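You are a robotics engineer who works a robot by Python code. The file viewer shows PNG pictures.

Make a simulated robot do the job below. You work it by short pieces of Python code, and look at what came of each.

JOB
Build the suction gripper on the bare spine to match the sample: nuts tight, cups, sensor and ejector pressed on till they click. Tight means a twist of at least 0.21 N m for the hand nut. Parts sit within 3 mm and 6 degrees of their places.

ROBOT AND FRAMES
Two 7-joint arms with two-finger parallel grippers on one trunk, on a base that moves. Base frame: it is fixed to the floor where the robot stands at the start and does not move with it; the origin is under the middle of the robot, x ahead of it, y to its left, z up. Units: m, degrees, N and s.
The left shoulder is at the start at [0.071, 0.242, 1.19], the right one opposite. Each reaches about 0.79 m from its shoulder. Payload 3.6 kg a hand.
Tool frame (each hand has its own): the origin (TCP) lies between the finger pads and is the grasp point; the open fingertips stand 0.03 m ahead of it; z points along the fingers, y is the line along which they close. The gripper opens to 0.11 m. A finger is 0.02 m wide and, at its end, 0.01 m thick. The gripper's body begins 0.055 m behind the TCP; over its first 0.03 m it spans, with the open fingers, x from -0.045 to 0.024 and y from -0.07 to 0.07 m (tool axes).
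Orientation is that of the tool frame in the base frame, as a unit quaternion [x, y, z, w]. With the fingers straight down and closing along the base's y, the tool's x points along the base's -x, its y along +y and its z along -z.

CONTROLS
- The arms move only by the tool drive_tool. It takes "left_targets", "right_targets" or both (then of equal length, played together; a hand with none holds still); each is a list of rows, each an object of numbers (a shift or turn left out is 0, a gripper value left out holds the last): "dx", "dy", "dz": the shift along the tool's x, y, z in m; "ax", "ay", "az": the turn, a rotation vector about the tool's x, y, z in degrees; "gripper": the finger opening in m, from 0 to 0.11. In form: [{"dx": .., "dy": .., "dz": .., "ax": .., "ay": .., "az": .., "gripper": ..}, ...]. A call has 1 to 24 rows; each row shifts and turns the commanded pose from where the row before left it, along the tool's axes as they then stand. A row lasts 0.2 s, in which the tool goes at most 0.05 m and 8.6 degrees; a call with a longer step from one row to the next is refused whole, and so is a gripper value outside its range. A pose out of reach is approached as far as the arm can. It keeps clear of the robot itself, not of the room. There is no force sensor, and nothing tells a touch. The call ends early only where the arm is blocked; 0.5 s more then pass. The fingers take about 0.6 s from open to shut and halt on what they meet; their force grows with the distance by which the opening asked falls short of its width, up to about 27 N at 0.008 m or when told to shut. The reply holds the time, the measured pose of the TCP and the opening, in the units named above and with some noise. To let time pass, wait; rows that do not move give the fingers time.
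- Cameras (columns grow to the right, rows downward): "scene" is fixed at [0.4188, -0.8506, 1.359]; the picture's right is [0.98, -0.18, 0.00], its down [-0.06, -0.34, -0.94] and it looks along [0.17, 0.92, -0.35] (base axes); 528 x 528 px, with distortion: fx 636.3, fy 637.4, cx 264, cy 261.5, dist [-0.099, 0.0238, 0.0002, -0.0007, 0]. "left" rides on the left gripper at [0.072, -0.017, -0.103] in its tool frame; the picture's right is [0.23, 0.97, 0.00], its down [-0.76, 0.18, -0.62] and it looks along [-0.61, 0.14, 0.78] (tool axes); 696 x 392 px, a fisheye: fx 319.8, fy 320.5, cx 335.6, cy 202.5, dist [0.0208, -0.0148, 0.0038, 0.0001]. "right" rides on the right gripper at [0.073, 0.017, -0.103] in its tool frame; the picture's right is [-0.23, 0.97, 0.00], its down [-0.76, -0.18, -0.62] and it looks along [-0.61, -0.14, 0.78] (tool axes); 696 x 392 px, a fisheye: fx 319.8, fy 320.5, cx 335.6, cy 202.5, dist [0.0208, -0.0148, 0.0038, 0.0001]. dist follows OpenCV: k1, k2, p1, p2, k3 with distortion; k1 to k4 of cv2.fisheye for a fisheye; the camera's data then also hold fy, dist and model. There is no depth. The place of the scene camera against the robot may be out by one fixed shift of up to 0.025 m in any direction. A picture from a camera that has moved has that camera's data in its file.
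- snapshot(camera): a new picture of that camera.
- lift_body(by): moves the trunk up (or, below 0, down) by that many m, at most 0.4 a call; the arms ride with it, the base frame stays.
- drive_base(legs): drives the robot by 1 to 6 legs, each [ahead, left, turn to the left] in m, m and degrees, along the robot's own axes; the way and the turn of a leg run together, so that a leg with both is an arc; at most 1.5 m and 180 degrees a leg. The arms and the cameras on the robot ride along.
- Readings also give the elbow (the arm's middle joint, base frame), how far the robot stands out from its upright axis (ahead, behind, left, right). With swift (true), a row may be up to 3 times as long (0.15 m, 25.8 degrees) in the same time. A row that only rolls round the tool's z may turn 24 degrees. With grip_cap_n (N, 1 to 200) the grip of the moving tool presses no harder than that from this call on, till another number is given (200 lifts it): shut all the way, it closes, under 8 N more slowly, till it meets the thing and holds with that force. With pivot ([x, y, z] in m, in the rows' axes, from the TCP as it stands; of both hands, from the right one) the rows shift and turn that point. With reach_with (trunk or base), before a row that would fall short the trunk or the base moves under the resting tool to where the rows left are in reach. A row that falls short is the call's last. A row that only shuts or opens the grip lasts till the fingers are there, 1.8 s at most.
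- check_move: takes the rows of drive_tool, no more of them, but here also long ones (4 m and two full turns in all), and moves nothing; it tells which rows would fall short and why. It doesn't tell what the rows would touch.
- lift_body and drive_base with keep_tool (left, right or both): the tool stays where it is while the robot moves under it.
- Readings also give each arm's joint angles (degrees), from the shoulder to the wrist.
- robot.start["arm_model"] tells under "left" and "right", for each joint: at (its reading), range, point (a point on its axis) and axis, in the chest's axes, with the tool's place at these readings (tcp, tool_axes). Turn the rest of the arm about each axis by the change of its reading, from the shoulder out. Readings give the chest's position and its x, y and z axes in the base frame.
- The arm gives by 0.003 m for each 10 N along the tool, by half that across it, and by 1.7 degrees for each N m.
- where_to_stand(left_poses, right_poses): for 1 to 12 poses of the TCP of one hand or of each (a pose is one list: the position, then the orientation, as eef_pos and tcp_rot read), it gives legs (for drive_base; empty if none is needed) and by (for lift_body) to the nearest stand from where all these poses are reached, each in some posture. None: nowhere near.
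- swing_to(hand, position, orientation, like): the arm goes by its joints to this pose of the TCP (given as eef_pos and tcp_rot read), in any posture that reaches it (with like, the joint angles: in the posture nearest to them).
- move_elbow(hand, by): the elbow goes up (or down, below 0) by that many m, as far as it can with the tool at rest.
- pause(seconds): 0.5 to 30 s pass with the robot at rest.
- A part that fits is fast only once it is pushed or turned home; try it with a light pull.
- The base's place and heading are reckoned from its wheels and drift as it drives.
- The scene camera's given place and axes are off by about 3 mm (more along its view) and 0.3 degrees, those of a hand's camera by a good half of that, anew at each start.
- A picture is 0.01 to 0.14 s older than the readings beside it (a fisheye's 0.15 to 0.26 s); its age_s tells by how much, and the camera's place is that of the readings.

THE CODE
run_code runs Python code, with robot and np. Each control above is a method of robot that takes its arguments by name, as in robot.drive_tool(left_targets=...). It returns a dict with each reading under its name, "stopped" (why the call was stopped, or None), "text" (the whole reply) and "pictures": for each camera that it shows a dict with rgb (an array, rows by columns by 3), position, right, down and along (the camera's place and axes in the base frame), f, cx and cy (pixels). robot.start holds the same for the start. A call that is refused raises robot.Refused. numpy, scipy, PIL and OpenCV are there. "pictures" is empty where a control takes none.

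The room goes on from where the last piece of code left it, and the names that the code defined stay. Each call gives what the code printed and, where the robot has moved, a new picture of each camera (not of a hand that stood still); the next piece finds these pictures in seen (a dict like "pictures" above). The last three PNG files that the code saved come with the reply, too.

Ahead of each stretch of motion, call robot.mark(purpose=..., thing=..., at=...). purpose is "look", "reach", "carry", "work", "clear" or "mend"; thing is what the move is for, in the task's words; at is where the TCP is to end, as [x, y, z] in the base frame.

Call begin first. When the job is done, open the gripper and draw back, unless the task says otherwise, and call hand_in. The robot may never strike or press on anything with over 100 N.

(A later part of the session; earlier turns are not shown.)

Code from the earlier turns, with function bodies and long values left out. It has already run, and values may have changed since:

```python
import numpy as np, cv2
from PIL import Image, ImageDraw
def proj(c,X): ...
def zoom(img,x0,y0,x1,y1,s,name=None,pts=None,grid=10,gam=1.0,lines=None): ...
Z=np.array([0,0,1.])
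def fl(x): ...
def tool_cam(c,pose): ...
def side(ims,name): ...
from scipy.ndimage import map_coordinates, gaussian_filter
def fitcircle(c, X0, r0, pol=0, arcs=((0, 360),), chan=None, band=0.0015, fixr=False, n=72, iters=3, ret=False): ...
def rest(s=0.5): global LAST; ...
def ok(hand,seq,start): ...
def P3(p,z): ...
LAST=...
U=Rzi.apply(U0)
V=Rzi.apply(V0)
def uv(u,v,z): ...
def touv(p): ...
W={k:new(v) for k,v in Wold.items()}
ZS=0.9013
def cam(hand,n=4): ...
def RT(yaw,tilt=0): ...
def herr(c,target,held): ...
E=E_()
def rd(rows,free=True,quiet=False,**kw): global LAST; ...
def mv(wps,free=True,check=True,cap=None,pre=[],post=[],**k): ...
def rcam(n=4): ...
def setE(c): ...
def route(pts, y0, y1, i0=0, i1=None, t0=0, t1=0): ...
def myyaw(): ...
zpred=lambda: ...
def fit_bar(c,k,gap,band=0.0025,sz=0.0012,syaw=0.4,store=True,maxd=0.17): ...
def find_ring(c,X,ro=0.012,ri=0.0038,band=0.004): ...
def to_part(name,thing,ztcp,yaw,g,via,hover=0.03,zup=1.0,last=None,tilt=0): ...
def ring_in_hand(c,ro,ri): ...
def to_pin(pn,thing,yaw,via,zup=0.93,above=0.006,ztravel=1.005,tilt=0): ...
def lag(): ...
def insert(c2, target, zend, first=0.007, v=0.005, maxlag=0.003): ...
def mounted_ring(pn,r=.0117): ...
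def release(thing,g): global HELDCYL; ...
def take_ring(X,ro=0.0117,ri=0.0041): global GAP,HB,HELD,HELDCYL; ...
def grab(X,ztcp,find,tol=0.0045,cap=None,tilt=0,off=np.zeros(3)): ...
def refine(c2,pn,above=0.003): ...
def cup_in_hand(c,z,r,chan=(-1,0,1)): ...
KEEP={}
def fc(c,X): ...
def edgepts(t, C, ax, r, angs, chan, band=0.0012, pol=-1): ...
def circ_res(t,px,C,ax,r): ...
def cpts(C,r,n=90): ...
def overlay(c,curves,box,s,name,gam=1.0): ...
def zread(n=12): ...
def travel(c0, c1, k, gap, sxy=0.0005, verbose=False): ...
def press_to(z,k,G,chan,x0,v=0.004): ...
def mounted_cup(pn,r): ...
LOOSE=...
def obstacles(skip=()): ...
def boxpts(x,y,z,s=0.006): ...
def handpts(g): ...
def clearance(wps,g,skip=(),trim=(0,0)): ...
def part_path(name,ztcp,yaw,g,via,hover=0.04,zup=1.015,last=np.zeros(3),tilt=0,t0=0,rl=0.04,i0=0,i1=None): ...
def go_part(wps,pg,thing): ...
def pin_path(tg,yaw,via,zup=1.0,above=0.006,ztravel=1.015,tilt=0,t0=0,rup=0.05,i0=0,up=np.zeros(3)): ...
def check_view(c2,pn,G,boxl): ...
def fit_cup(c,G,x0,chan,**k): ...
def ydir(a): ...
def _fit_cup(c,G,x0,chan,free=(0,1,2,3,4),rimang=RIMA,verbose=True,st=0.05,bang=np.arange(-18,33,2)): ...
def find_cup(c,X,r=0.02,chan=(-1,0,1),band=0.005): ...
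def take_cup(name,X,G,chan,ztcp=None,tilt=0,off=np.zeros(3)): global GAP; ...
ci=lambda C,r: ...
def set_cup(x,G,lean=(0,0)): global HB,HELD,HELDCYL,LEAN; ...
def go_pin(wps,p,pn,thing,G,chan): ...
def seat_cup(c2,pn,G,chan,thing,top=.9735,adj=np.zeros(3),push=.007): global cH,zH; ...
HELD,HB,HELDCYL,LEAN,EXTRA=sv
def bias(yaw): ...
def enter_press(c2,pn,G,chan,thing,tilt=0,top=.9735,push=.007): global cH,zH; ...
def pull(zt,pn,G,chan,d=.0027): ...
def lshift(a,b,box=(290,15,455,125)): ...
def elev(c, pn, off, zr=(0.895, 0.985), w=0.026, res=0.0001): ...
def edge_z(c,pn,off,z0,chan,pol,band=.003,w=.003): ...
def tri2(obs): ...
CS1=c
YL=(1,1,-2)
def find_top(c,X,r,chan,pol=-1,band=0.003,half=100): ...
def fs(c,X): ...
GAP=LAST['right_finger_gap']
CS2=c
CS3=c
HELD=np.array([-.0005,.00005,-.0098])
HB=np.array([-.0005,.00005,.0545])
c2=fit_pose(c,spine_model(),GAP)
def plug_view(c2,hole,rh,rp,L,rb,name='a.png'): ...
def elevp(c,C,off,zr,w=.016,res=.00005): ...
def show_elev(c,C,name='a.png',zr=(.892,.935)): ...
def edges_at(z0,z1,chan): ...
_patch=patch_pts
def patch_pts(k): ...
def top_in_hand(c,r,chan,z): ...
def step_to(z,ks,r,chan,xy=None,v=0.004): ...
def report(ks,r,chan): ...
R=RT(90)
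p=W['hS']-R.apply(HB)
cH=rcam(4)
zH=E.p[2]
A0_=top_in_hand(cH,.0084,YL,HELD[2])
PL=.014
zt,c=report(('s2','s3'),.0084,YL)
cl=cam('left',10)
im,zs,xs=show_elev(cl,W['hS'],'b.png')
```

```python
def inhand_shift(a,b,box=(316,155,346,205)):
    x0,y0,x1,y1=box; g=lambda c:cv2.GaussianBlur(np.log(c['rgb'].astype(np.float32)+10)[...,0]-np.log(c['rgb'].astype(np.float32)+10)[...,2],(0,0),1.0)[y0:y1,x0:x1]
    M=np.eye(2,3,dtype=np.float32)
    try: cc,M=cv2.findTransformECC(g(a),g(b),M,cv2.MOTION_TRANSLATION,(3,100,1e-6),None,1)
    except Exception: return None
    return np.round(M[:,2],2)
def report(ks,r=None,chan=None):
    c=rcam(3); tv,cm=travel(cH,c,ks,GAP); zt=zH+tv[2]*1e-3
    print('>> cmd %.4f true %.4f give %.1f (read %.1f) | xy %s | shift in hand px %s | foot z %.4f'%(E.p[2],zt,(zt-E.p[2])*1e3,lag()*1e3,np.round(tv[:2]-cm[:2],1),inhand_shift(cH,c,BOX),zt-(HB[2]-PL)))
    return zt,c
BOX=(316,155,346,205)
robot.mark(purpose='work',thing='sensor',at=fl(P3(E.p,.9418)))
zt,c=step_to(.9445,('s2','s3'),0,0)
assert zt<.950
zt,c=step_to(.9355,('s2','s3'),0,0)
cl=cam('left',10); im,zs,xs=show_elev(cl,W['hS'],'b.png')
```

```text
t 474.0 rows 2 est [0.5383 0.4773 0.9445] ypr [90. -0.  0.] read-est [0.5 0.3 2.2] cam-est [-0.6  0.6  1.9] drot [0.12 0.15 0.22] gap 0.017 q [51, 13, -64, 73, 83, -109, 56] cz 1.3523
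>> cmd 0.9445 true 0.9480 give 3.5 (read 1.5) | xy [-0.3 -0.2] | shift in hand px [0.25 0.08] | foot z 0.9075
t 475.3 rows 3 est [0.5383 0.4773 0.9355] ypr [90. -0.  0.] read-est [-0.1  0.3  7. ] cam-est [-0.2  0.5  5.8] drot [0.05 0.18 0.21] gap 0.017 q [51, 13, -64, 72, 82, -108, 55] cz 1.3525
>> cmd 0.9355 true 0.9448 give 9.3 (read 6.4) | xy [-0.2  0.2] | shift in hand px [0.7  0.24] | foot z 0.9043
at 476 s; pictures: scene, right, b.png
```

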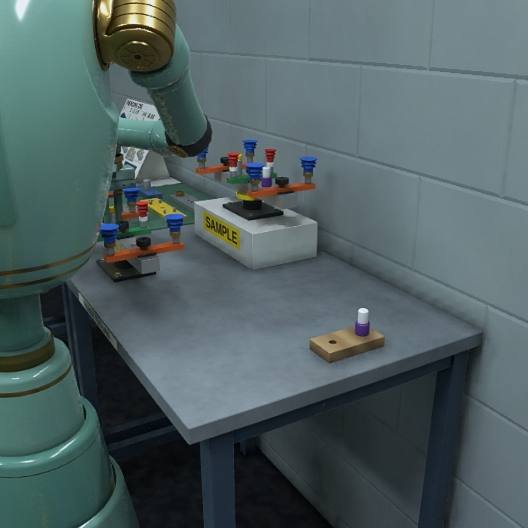

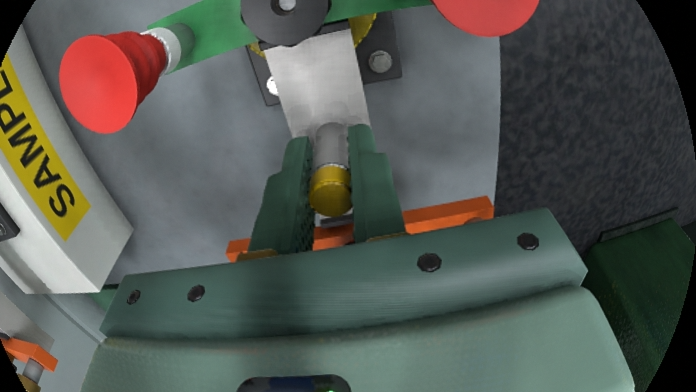

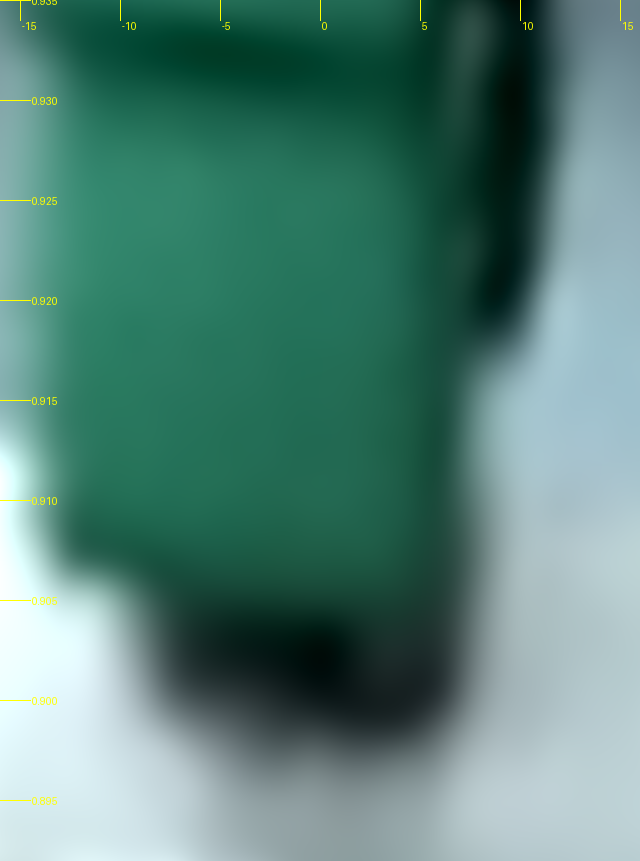

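```python
CP1=c; CLS=cl
c3=fit_bar(c,'s2',GAP,store=False,sz=.008); print(touv(c3['hand'][0]))
c3=fit_bar(cH,'s2',GAP,store=False,sz=.008); print(touv(c3['hand'][0]))
im,zs,xs=elevp(cl,W['hS'],0,(.885,.93),w=.03)
def zedge(im,zs,xs,x0,x1,z0,z1,pol):
    pr=im[:,(xs>x0)&(xs<x1)].mean((1,2)); g=pol*np.gradient(gaussian_filter(pr,8)); g[(zs<z0)|(zs>z1)]=-1e9; return round(zs[g.argmax()]*1e3,2)
print('spine near edge',zedge(im,zs,xs,-.028,-.018,.886,.896,-1),zedge(im,zs,xs,.018,.028,.886,.896,-1),'far',zedge(im,zs,xs,-.028,-.018,.905,.918,1),zedge(im,zs,xs,.018,.028,.905,.918,1),'foot',zedge(im,zs,xs,-.003,.002,.893,.902,1))
I=Image.fromarray((np.clip(im/255,0,1)**.7*255).astype(np.uint8)); I.save('a.png')
```

```text
fix u,v,z,yaw [-0.33  0.41  7.81  0.33] sd [0.18 0.27 0.62] bar [-0.6   0.26  0.25] rms 0.14 {'e-10.43': (13, 0.07), 'e10.43': (11, 0.08), 'side': (37, -0.06)}
[0.5379 0.4777 0.9433]
fix u,v,z,yaw [0.04 0.63 0.31 0.18] sd [0.11 0.24 0.6 ] bar [-0.6   0.33  0.18] rms 0.15 {'hS': (18, 0.05), 'e-10.43': (17, 0.02), 'e10.43': (13, 0.09), 'side': (27, -0.05)}
[0.5383 0.4784 0.9646]
spine near edge 890.9 886.4 far 913.5 908.9 foot 897.7
at 476 s; pictures: a.png
```

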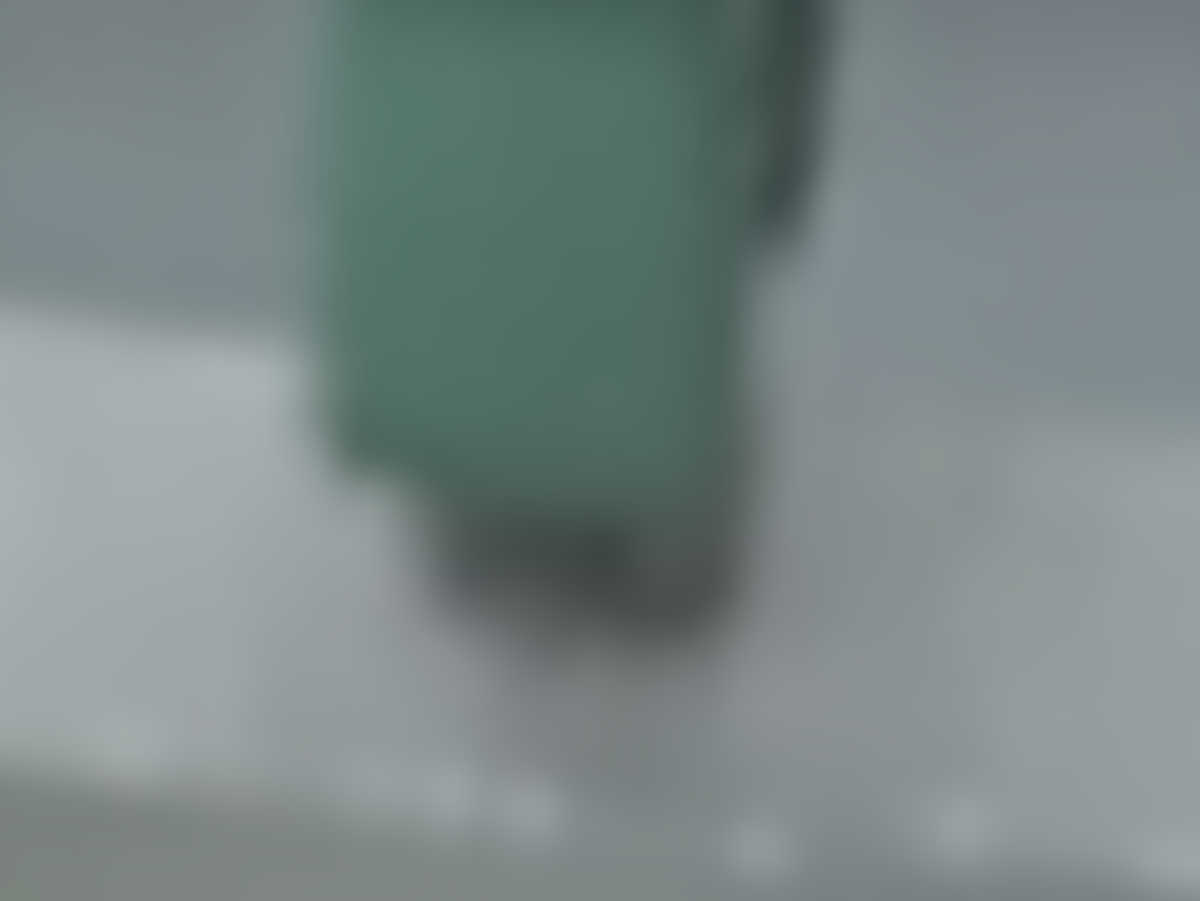

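```python
cH=CP1; zH=.9419
zt,c=step_to(.9320,('s2','s3'),0,0)
cl=cam('left',10); im,zs,xs=elevp(cl,W['hS'],0,(.885,.93),w=.03)
print('spine near edge',zedge(im,zs,xs,-.028,-.018,.886,.896,-1),zedge(im,zs,xs,.018,.028,.885,.896,-1),'far',zedge(im,zs,xs,-.028,-.018,.905,.918,1),zedge(im,zs,xs,.018,.028,.905,.918,1),'foot',zedge(im,zs,xs,-.003,.002,.893,.902,1))
I=Image.fromarray((np.clip(im/255,0,1)**.7*255).astype(np.uint8)); I.save('a.png')
```

```text
t 476.4 rows 2 est [0.5383 0.4773 0.932 ] ypr [90. -0.  0.] read-est [-0.1  0.3 10.5] cam-est [-0.2  0.6  9.2] drot [0.14 0.21 0.24] gap 0.017 q [51, 13, -64, 72, 82, -108, 55] cz 1.3525
>> cmd 0.9320 true 0.9419 give 9.9 (read 9.8) | xy [0.1 0.1] | shift in hand px [-0.04 -0.02] | foot z 0.9014
spine near edge 889.9 885.95 far 912.75 908.05 foot 896.05
at 477 s; pictures: scene, a.png
```

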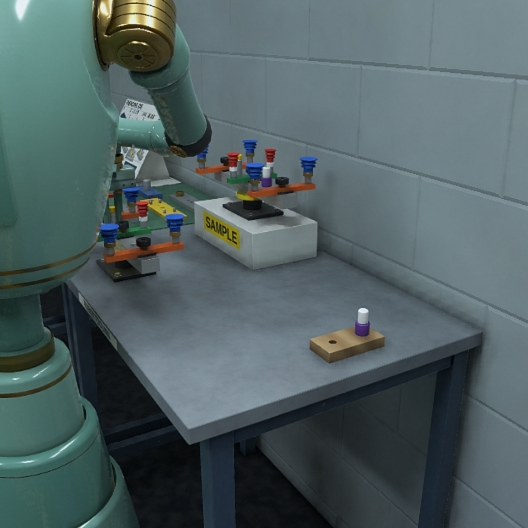

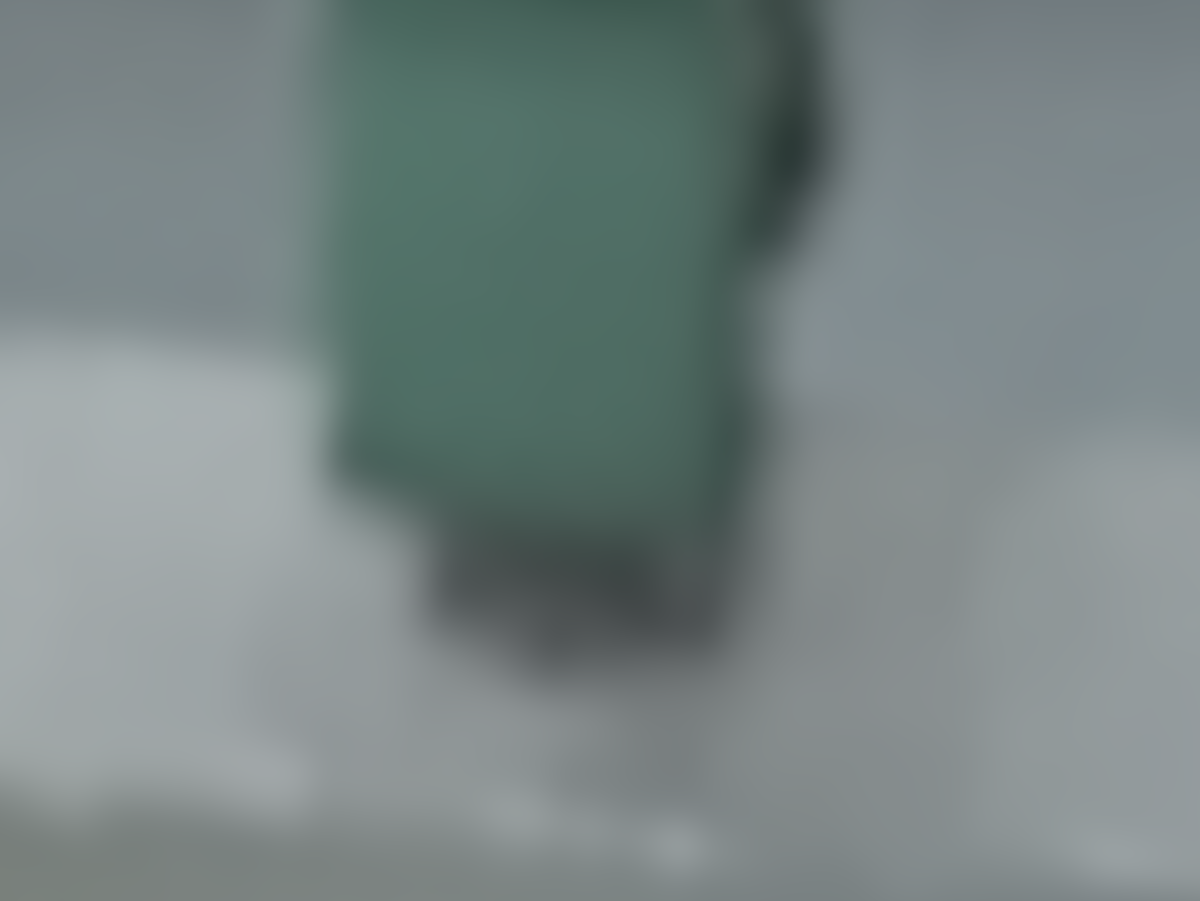

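```python
z1,c=step_to(.9419+.0015,('s2','s3'),0,0)
```

```text
t 477.9 rows 4 est [0.5383 0.4773 0.9434] ypr [90. -0.  0.] read-est [-0.1  0.4 -0.9] cam-est [-0.1  0.5 -2.2] drot [0.14 0.21 0.33] gap 0.017 q [51, 13, -64, 73, 82, -108, 56] cz 1.3515
>> cmd 0.9434 true 0.9419 give -1.5 (read -1.5) | xy [0.1 0.1] | shift in hand px [-0.08  0.02] | foot z 0.9014
at 478 s; pictures: scene
```

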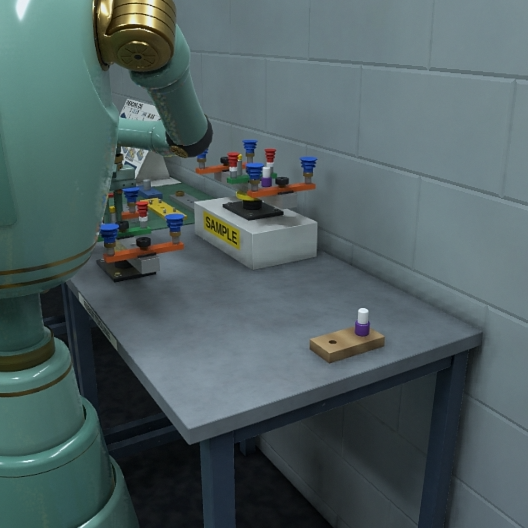

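```python
z1,c=step_to(.9419+.0025,('s2','s3'),0,0)
```

```text
t 478.7 rows 1 est [0.5383 0.4773 0.9444] ypr [90. -0.  0.] read-est [-0.1  0.4 -1.9] cam-est [-0.1  0.5 -3.2] drot [0.14 0.21 0.23] gap 0.017 q [51, 13, -64, 73, 82, -108, 56] cz 1.3516
>> cmd 0.9444 true 0.9419 give -2.5 (read -2.5) | xy [0. 0.] | shift in hand px [0.04 0.05] | foot z 0.9014
at 479 s; pictures: scene
```

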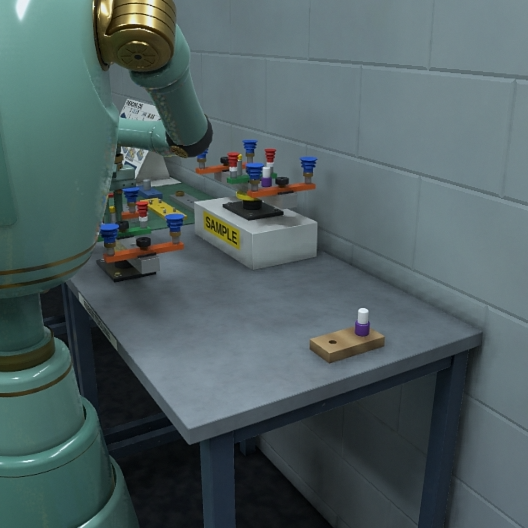

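```python
release('sensor',0.04); ps=touv(W['hS']); EXTRA.append((ps[0],ps[1],.0092,ZS,.954))
ZGE=.8926
wps,pg=part_path('ej',ZGE,120,.04,[uv(.67,.40,1.025),uv(.72,.12,1.0)],zup=1.022,hover=.04,last=-0.008*U+0.03*V)
wps[-2]['p']=wps[-2]['p']-[0,0,.012]
d=clearance(wps+[dict(p=pg,R=RT(120))],.04,skip=('ej',),trim=(1,0)); assert d>.008
print(ok('right',[(w['p'],w['R']) for w in wps]+[(pg,RT(120))],(E.p,E.R)))
c=go_part(wps,pg,'ejector'); CE1=c
X,e=find_top(c,P3(W['ej'],.8852),.009,(1,1,1),half=85)
cl=cam('left',10)
side([zoom(c['rgb'],290,70,380,170,8,gam=.8),zoom(cl['rgb'],350,40,410,110,11,gam=.8)],'a.png')
```

```text
22 rows; nearest: [('spine', 0.54, 0.48, 11, 'row', 1, [0.0, 0.02, 0.01]), ('spine', 0.59, 0.41, 21, 'row', 5, [-0.0, 0.03, 0.03]), ('block', 0.68, -0.2, 22, 'row', 21, [-0.01, 0.02, 0.03]), ('sample cup', 0.81, 0.27, 23, 'row', 9, [0.02, -0.07, -0.06]), ('spine', 0.52, 0.23, 30, 'row', 1, [-0.01, 0.02, 0.03])]
ok
t 484.7 rows 21 est [ 0.7805 -0.1625  0.9347] ypr [119.87   0.01  -0.04] read-est [-0.6 -0.1  1.2] cam-est [ 0.6 -0.1 -0.2] drot [ 0.05 -0.03 -0.21] gap 0.0402 q [-28, 108, -69, 102, 68, 13, -36] cz 1.3514
elbow [ 0.7544 -0.0982  1.4057]
  top [ 0.7803 -0.1609  0.8852] 7.76 0.11
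at 485 s; pictures: scene, right, a.png
```

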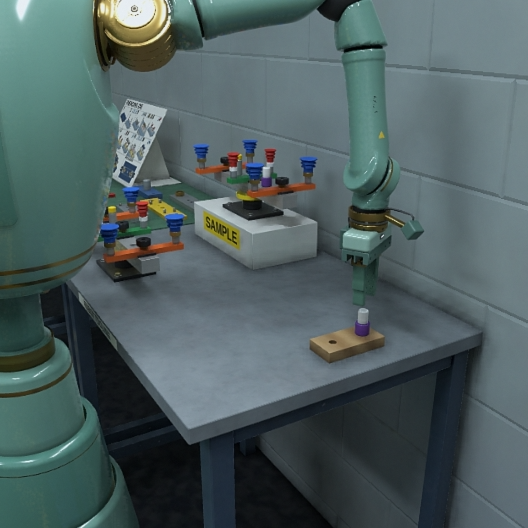

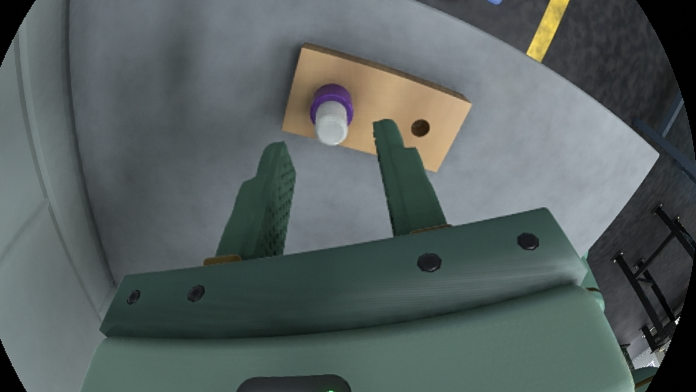

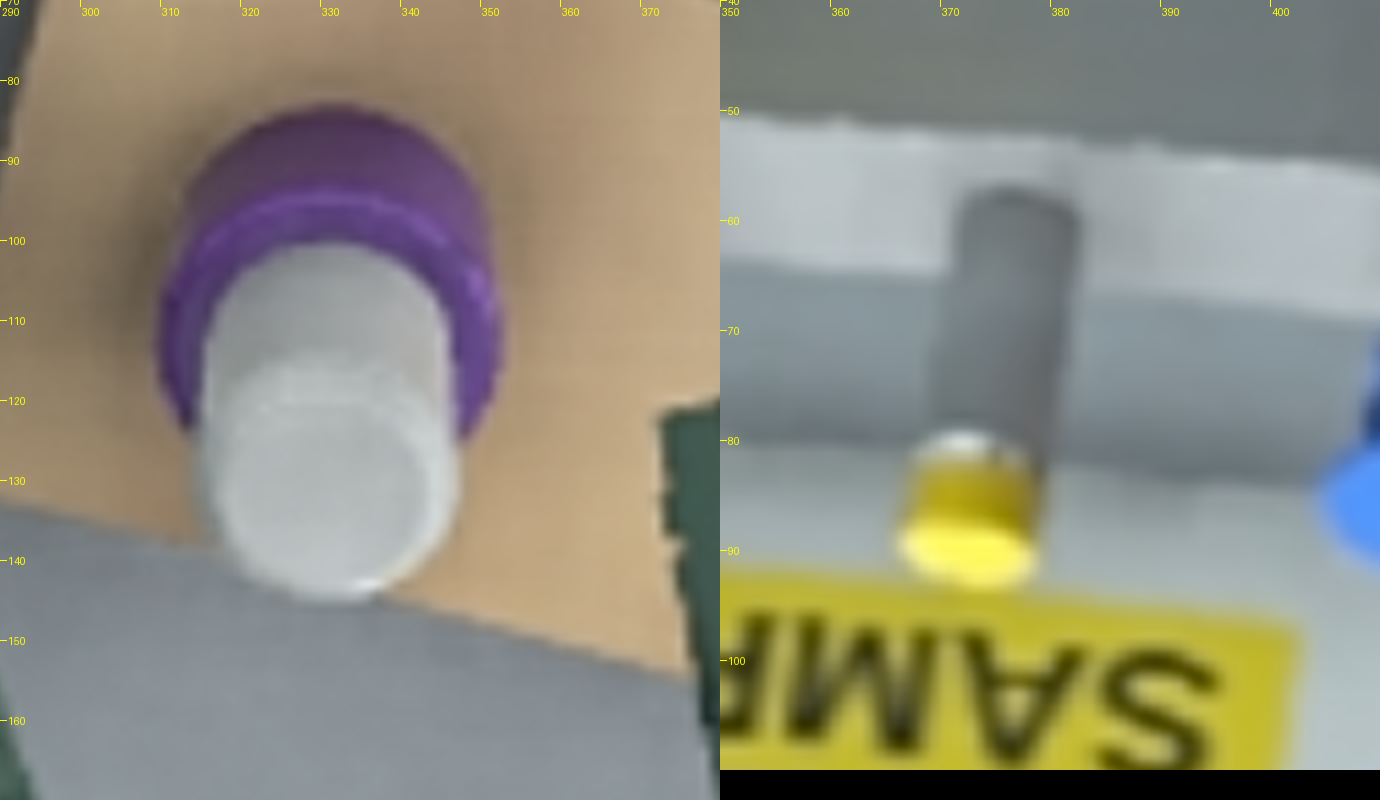

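```python
PU=(0,-1,1)
def near_arc(c,X,r,pol,chan,half=70,band=.002,fixr=False):
    d=np.array(c['position'])-X; a0=np.degrees(np.arctan2(d[1],d[0]))
    a,r1,e=fitcircle(c,X,r,pol,chan=chan,band=band,arcs=((a0-half,a0+half),),fixr=fixr); return fitcircle(c,a,r1,pol,chan=chan,band=.001,arcs=((a0-half,a0+half),),fixr=fixr)
X0=P3(W['ej'],.8415)
for nm,cc in (('CE1',CE1),('CS1',CS1),('CS2',CS2),('CS3',CS3)):
    a,r1,e=near_arc(cc,X0,.0125,-1,PU,80); print(nm,'foot',touv(a),round(r1*1e3,2),round(e,2))
    for z in (.861,.863):
        a,r1,e=near_arc(cc,P3(X0,z),.009,-1,(0,1,0),80); print('   white base',touv(a),round(r1*1e3,2),round(e,2))
```

```text
CE1 foot [ 0.7811 -0.1611  0.8415] 12.86 0.05
   white base [ 0.7809 -0.1605  0.861 ] 9.12 0.08
   white base [ 0.7811 -0.1613  0.863 ] 9.02 0.08
CS1 foot [ 0.7808 -0.1614  0.8415] 12.74 0.05
   white base [ 0.7814 -0.1607  0.861 ] 9.04 0.1
   white base [ 0.7809 -0.1615  0.863 ] 8.93 0.1
CS2 foot [ 0.781  -0.1615  0.8415] 12.71 0.03
   white base [ 0.7817 -0.1603  0.861 ] 9.16 0.05
   white base [ 0.781  -0.1614  0.863 ] 9.01 0.05
CS3 foot [ 0.7813 -0.1623  0.8415] 12.76 0.04
   white base [ 0.7818 -0.1615  0.861 ] 9.09 0.05
   white base [ 0.7813 -0.1624  0.863 ] 8.98 0.05
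at 485 s; pictures: none, as the robot has not moved
```

```python
XE=uv(.7811,-.1612,.863); ZGE=.8938
pg=P3(XE,ZGE); R=RT(myyaw())
mv([dict(p=pg+[0,0,.028],R=R,r=.003,v=0.02),dict(p=pg+[0,0,.012],R=R,v=0.016),dict(p=pg,R=R,v=0.012)]); rest()
c=rcam(3); KEEP['open']=c; a,r1,e=near_arc(c,P3(XE,.8415),.0127,-1,PU,75); print(touv(a),r1,e); assert np.linalg.norm((a-XE)[:2])<.003
rd([dict(gripper=0.0)],free=False); GAP=LAST['right_finger_gap']; LOOSE.pop('ej')
c=rcam(6); CE2=c
for cc in (KEEP['open'],CE2):
    t=tool_cam(cc,cc['hand'])
    a,r1,e=near_arc(t,np.array([0,0,ZGE-.8415]),.0127,-1,PU,55,fixr=True); print('foot',np.round(a*1e3,2),round(e,2))
    a,r1,e=near_arc(t,np.array([0,0,ZGE-.863]),.009,-1,(0,1,0),50,fixr=True); print('white base',np.round(a*1e3,2),round(e,2))
side([zoom(KEEP['open']['rgb'],285,90,380,200,7,gam=.7),zoom(c['rgb'],285,90,380,200,7,gam=.7)],'a.png')
```

```text
t 486.4 rows 4 est [ 0.7807 -0.1617  0.8933] ypr [119.84   0.01  -0.01] read-est [-0.7 -1.1 -0.4] cam-est [-0.3 -0.2 -0.7] drot [ 0.03 -0.   -0.06] gap 0.0402 q [-31, 100, -62, 96, 64, 8, -32] cz 1.3509
[ 0.7811 -0.1608  0.8415] 0.012881730468742993 0.04046879286926225
t 487.5 rows 1 est [ 0.7807 -0.1617  0.8933] ypr [119.84   0.01  -0.01] read-est [-0.6 -0.8 -0.8] cam-est [-0.2  0.1 -1.1] drot [ 0.02 -0.01 -0.04] gap 0.0167 q [-31, 100, -62, 96, 64, 8, -32] cz 1.3509
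foot [-0.54 -0.78 52.3 ] 0.04
white base [-0.59 -0.81 30.8 ] 0.09
foot [-0.51 -0.03 52.3 ] 0.05
white base [-0.48 -0.07 30.8 ] 0.09
at 488 s; pictures: scene, right, a.png
```

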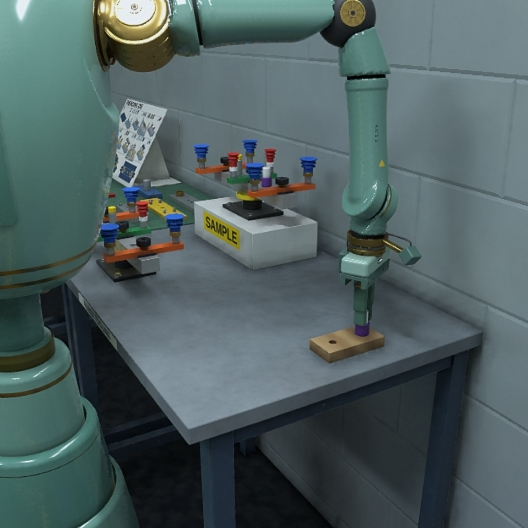

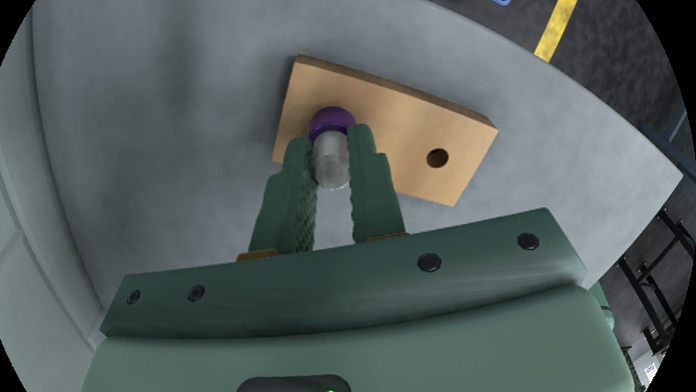

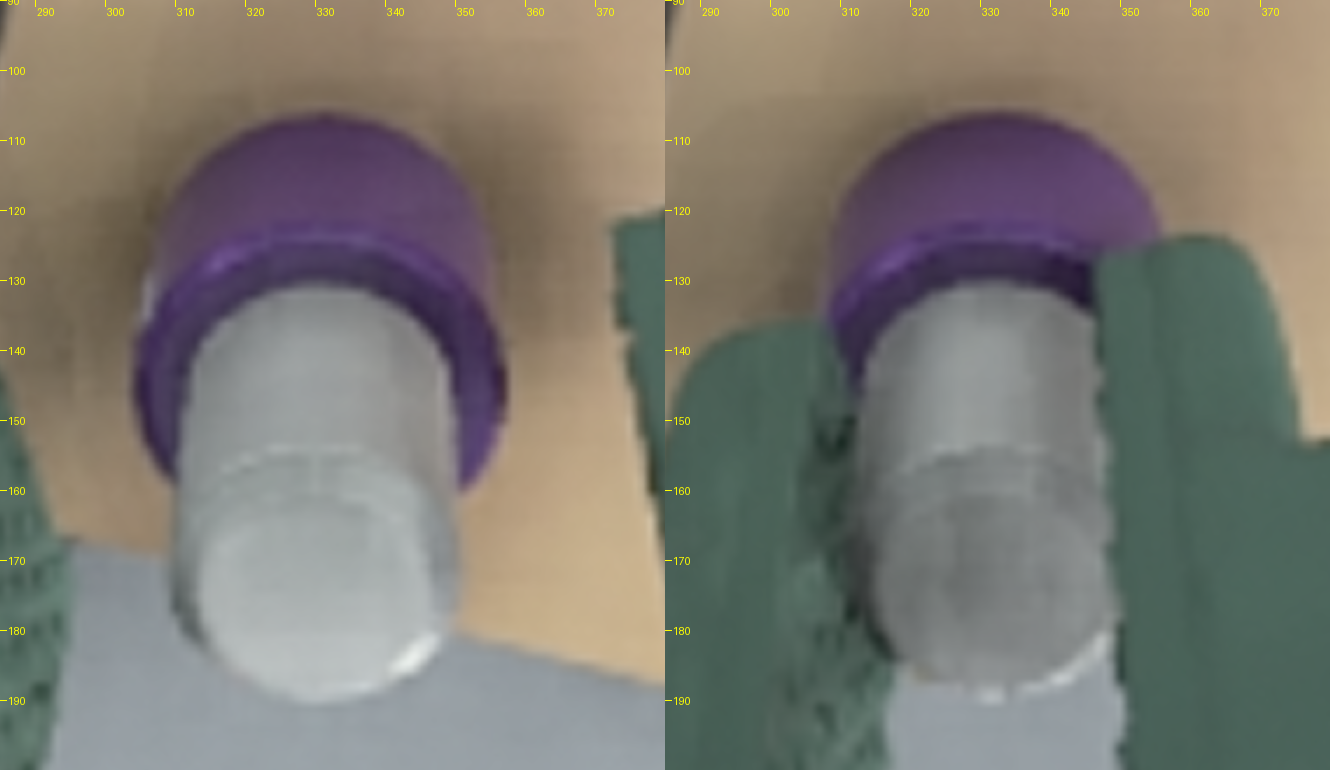

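```python
PL=.014; HELD=np.array([-.00025,-.00003,.0068]); HB=np.array([-.00025,-.00003,.0517+PL])
HELDCYL=[(HB[0],HB[1],.0092,.0068,.0302),(HB[0],HB[1],.013,.0302,.0517),(HB[0],HB[1],.008,.0517,HB[2])]
R=RT(90); p=W['hE']-R.apply(HB)+[0,0,.009]
pts=[dict(p=P3(E.p,.94),r=0.01),dict(p=uv(.70,.13,1.005),r=0.1),dict(p=uv(.672,.338,1.03),r=0.04),dict(p=P3(p,1.03),r=0.03),dict(p=p,v=0.015)]
wps=route(pts,myyaw(),90,0,2)
d=clearance(wps+[dict(p=p-[0,0,.009],R=R)],GAP,trim=(1,2)); 
print(ok('right',[(w['p'],w['R']) for w in wps]+[(p-[0,0,.032],R)],(E.p,E.R)))
robot.mark(purpose='carry',thing='ejector',at=fl(P3(W['hE'],.953)))
mv([dict(p=E.p+[0,0,.02],R=E.R,v=0.01),dict(p=E.p+[0,0,.036],R=E.R,v=0.02)],free=False); rest()
c=rcam(8); CE3=c; cs=cam('scene',8)
side([zoom(c['rgb'],280,70,385,200,6,gam=.7),zoom(cs['rgb'],325,290,395,360,11,gam=.7)],'a.png')
```

```text
22 rows; nearest: [('block', 0.68, -0.2, 1, 'row', 1, [0.01, 0.01, 0.07]), ('spine', 0.52, 0.23, 24, 'row', 19, [0.01, -0.0, 0.07]), ('spine', 0.61, 0.27, 36, 'row', 13, [0.01, 0.02, 0.03]), ('sample cup', 0.81, 0.27, 36, 'row', 11, [-0.04, -0.07, -0.06]), ('spine', 0.54, 0.41, 42, 'row', 19, [-0.01, -0.0, 0.05])]
ok
t 488.7 rows 4 est [ 0.7807 -0.1617  0.9293] ypr [119.84   0.01  -0.01] read-est [0.4 1.2 1.1] cam-est [ 1.3  0.4 -0.2] drot [-0.01 -0.02 -0.05] gap 0.0167 q [-28, 107, -68, 101, 67, 12, -35] cz 1.3509
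at 489 s; pictures: scene, right, a.png
```

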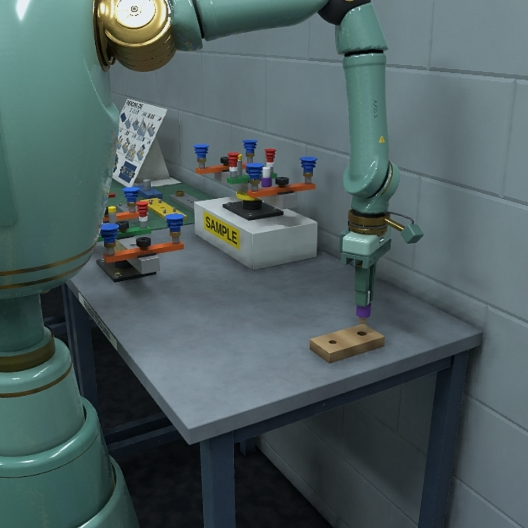

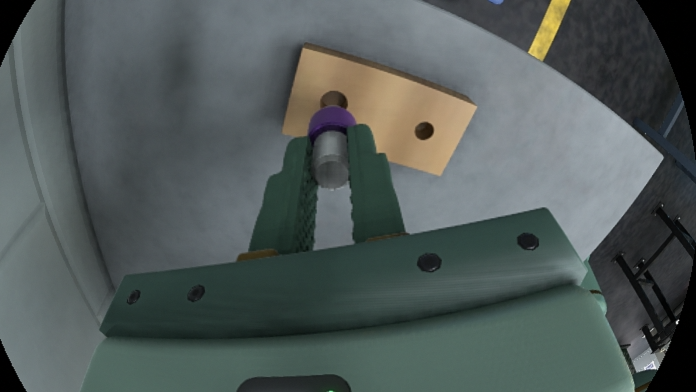

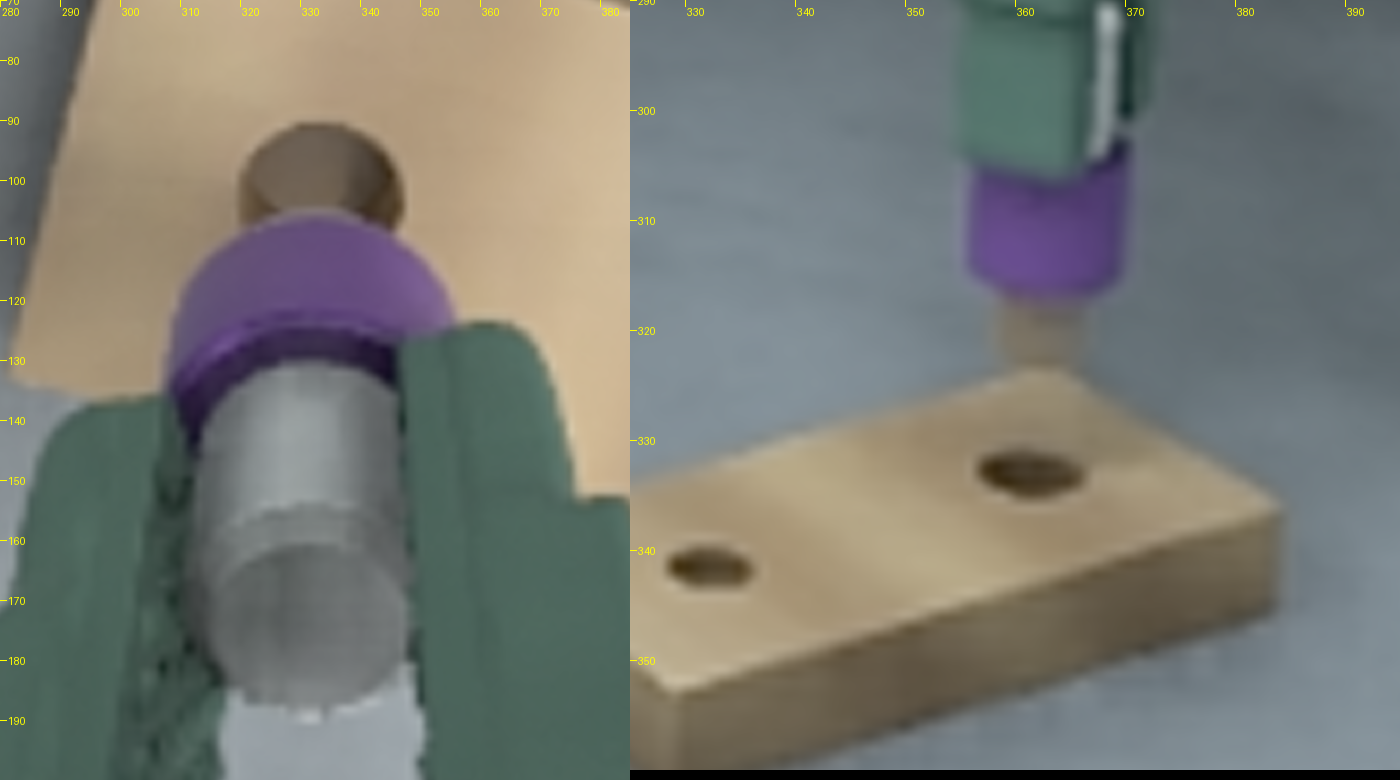

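```python
pts=[dict(p=P3(E.p,.94)+0.01*V,r=0.01),dict(p=uv(.70,.13,1.005),r=0.1),dict(p=uv(.672,.338,1.03),r=0.04),dict(p=P3(p,1.03),r=0.03),dict(p=p,v=0.015)]
wps=route(pts,myyaw(),90,0,2)
d=clearance(wps+[dict(p=p-[0,0,.009],R=R)],GAP,trim=(0,2)); assert d>.015
mv(wps); rest(); print('elbow',touv(LAST['right_elbow']))
c=rcam(8); c2=fit_bar(c,'s1',GAP,store=False); herr(c2,W['hE'],HB)
t=tool_cam(c,c['hand']); a,r1,e=near_arc(t,np.array([0,0,.0517]),.0127,-1,PU,55,fixr=True); print('foot',np.round(a*1e3,2),round(e,2))
a,r1,e=near_arc(t,np.array([0,0,.0302]),.009,-1,(0,1,0),50,fixr=True); print('white base',np.round(a*1e3,2),round(e,2))
cl=plug_view(c2,'hE',.0084,.0078,.014,.0127)
im,zs,xs=show_elev(cl,W['hE'],'b.png')
print('hole',edges_at(.899,.903,(1,1,1)))
for z0,z1 in ((.907,.910),(.909,.912),(.912,.916),(.915,.919),(.922,.927)): print(z0,edges_at(z0,z1,(1,1,1)),edges_at(z0,z1,(1,-1,0)))
```

```text
21 rows; nearest: [('block', 0.68, -0.2, 23, 'row', 0, [0.01, 0.01, 0.07]), ('spine', 0.52, 0.23, 24, 'row', 18, [0.01, -0.0, 0.07]), ('spine', 0.61, 0.27, 36, 'row', 12, [0.01, 0.02, 0.03]), ('sample cup', 0.81, 0.27, 36, 'row', 10, [-0.04, -0.07, -0.06]), ('spine', 0.54, 0.41, 42, 'row', 18, [-0.01, -0.0, 0.05])]
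t 493.9 rows 20 est [0.5367 0.3367 0.9746] ypr [90.13  0.05  0.02] read-est [ 0.2 -1.1  0.1] cam-est [-1.1  0.6 -0.9] drot [0.07 0.07 0.24] gap 0.0167 q [44, 36, -68, 113, 90, -117, 77] cz 1.3513
elbow [0.7004 0.0976 1.1559]
fix u,v,z,yaw [0.28 0.07 1.39 0.02] sd [0.12 0.32 0.63] bar [0.43 0.31 0.  ] rms 0.17 {'hE': (6, 0.15), 'e-10.29': (18, 0.04), 'e10.29': (14, 0.07), 'side': (47, -0.02)}
held - target (u,v,z) mm [-1.17 -0.68  9.  ] yaw 90.15
foot [-0.24  0.02 51.7 ] 0.04
white base [-0.28  0.01 30.2 ] 0.07
hole (array([-8.6 ,  5.25, -1.67]), array([-2.29,  2.09], dtype=float32))
0.907 (array([-10.45,   5.15,  -2.65]), array([-2.  ,  1.43], dtype=float32)) (array([-5.75,  5.65, -0.05]), array([ 0.02, -0.05], dtype=float32))
0.909 (array([-11.  ,   5.15,  -2.92]), array([-2.12,  1.32], dtype=float32)) (array([-5.75,  5.7 , -0.02]), array([ 0.02, -0.07], dtype=float32))
0.912 (array([-10.8,   4.2,  -3.3]), array([-2.47,  1.15], dtype=float32)) (array([-10.4 ,   5.15,  -2.62]), array([ 0.06, -0.09], dtype=float32))
0.915 (array([-10.5 ,   4.6 ,  -2.95]), array([-2.29,  1.38], dtype=float32)) (array([-10.75,   5.7 ,  -2.52]), array([ 0.12, -0.11], dtype=float32))
0.922 (array([-15. ,   9.8,  -2.6]), array([-2.53,  2.3 ], dtype=float32)) (array([-14.9,   9.3,  -2.8]), array([ 0.31, -0.2 ], dtype=float32))
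at 494 s; pictures: scene, right, a.png, b.png
```

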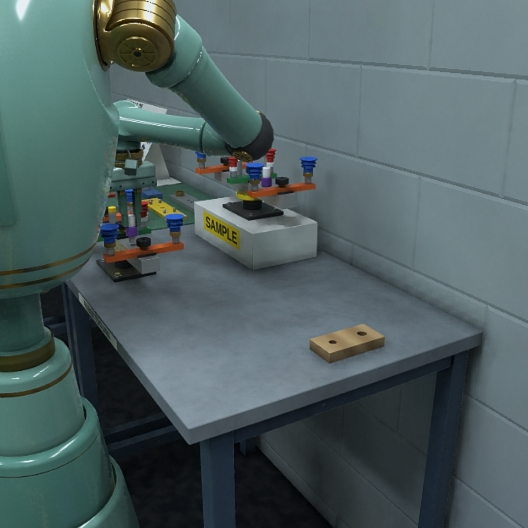

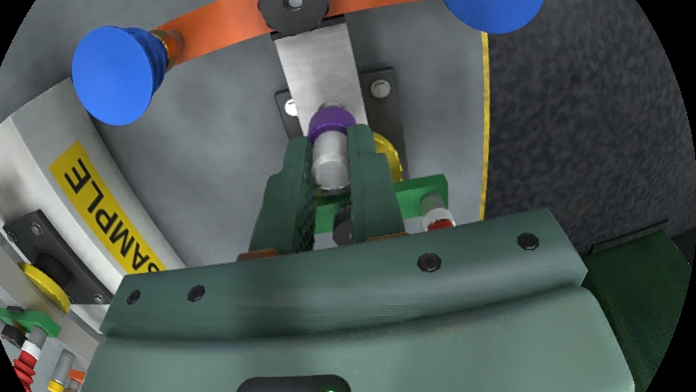

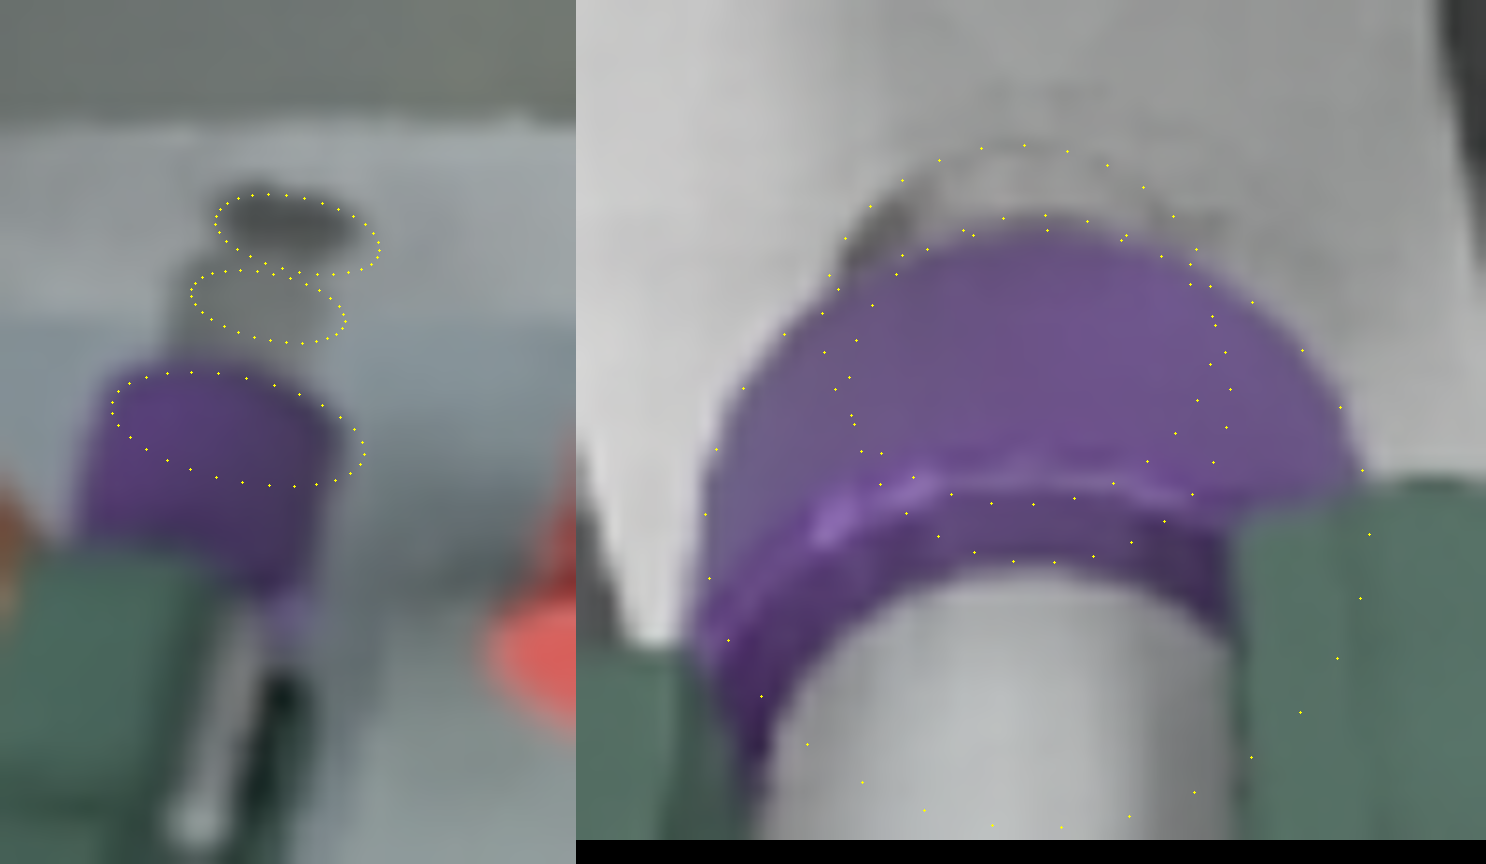

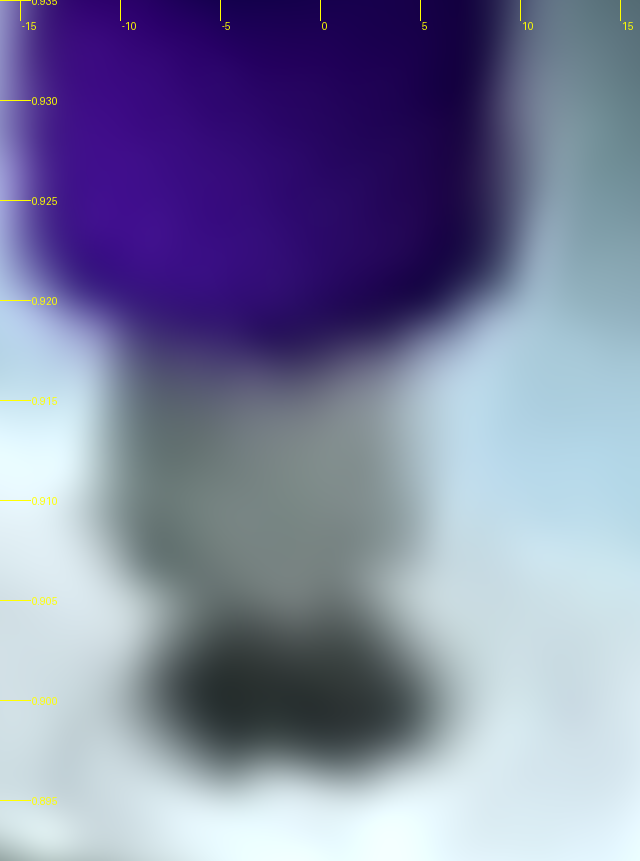

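```python
R=RT(90); p=W['hE']-R.apply(HB); setE(c2); E.p=p+(-1.17*U-0.66*V+8.7*Z)*1e-3; cH=rcam(4); zH=E.p[2]; BOX=(314,112,346,150)
def inhand_shift(a,b,box):
    x0,y0,x1,y1=box; g=lambda c:cv2.GaussianBlur(np.log(c['rgb'].astype(np.float32)+10)[...,2]-np.log(c['rgb'].astype(np.float32)+10)[...,1],(0,0),1.0)[y0:y1,x0:x1]
    M=np.eye(2,3,dtype=np.float32)
    try: cc,M=cv2.findTransformECC(g(a),g(b),M,cv2.MOTION_TRANSLATION,(3,100,1e-6),None,1)
    except Exception: return None
    return np.round(M[:,2],2)
mv([dict(p=p+[0,0,.003],R=R,r=0.001,v=0.004),dict(p=p-[0,0,.006],R=R,v=0.004)],free=False); rest()
zt,c=report(('s1','s2'))
cl=cam('left',10); im,zs,xs=show_elev(cl,W['hE'],'b.png')
```

```text
t 495.4 rows 4 est [0.5382 0.3376 0.961 ] ypr [90. -0.  0.] read-est [ 0.7 -0.6 -1.2] cam-est [-0.3  0.5 -0.7] drot [0.1  0.09 0.31] gap 0.0167 q [42, 35, -68, 111, 88, -114, 75] cz 1.3513
>> cmd 0.9610 true 0.9618 give 0.8 (read -0.7) | xy [-0.1  0.9] | shift in hand px [0.18 0.08] | foot z 0.9101
at 496 s; pictures: scene, right, b.png
```

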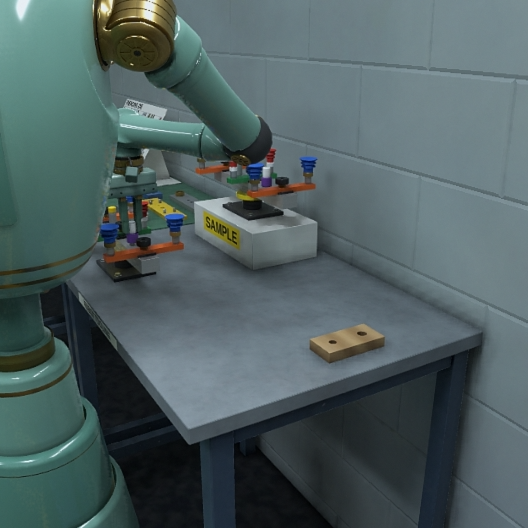

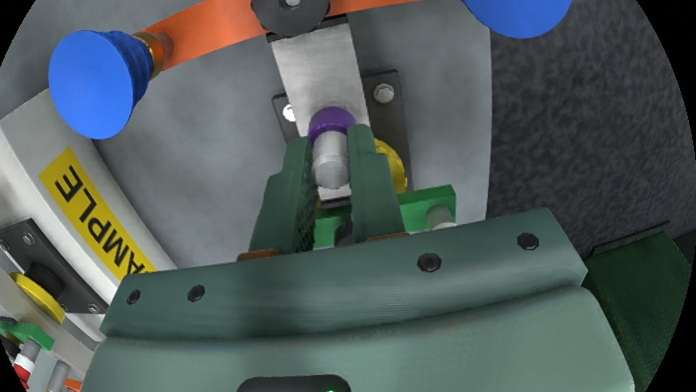

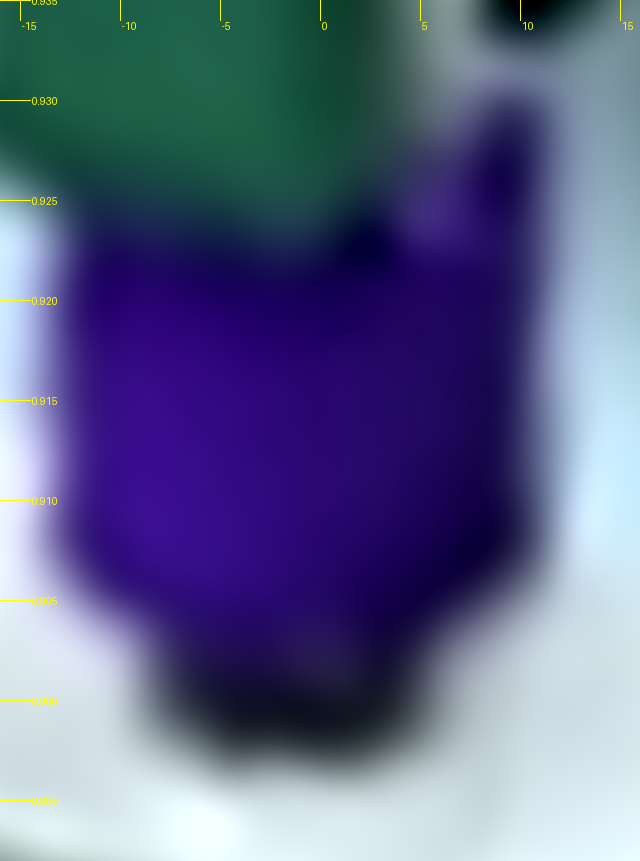

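```python
cH=c; zH=E.p[2]-.0004
robot.mark(purpose='work',thing='ejector',at=fl(P3(E.p,.953)))
zt,c=step_to(.9455,('s1','s2'),0,0)
cl=cam('left',10); im,zs,xs=show_elev(cl,W['hE'],'b.png',zr=(.885,.93))
print(LAST['right_eef_pos'][2],E.p[2]+lag())
```

```text
t 497.1 rows 5 est [0.5382 0.3376 0.9455] ypr [90. -0.  0.] read-est [-0.1  0.4  7.9] cam-est [ 0.2 -0.2  6.9] drot [ 0.15 -0.2   0.4 ] gap 0.0167 q [42, 35, -68, 110, 86, -114, 73] cz 1.3521
>> cmd 0.9455 true 0.9549 give 9.4 (read 7.4) | xy [ 0.2 -0.1] | shift in hand px [0.19 0.01] | foot z 0.9032
0.9534 0.952867141824433
at 498 s; pictures: scene, right, b.png
```

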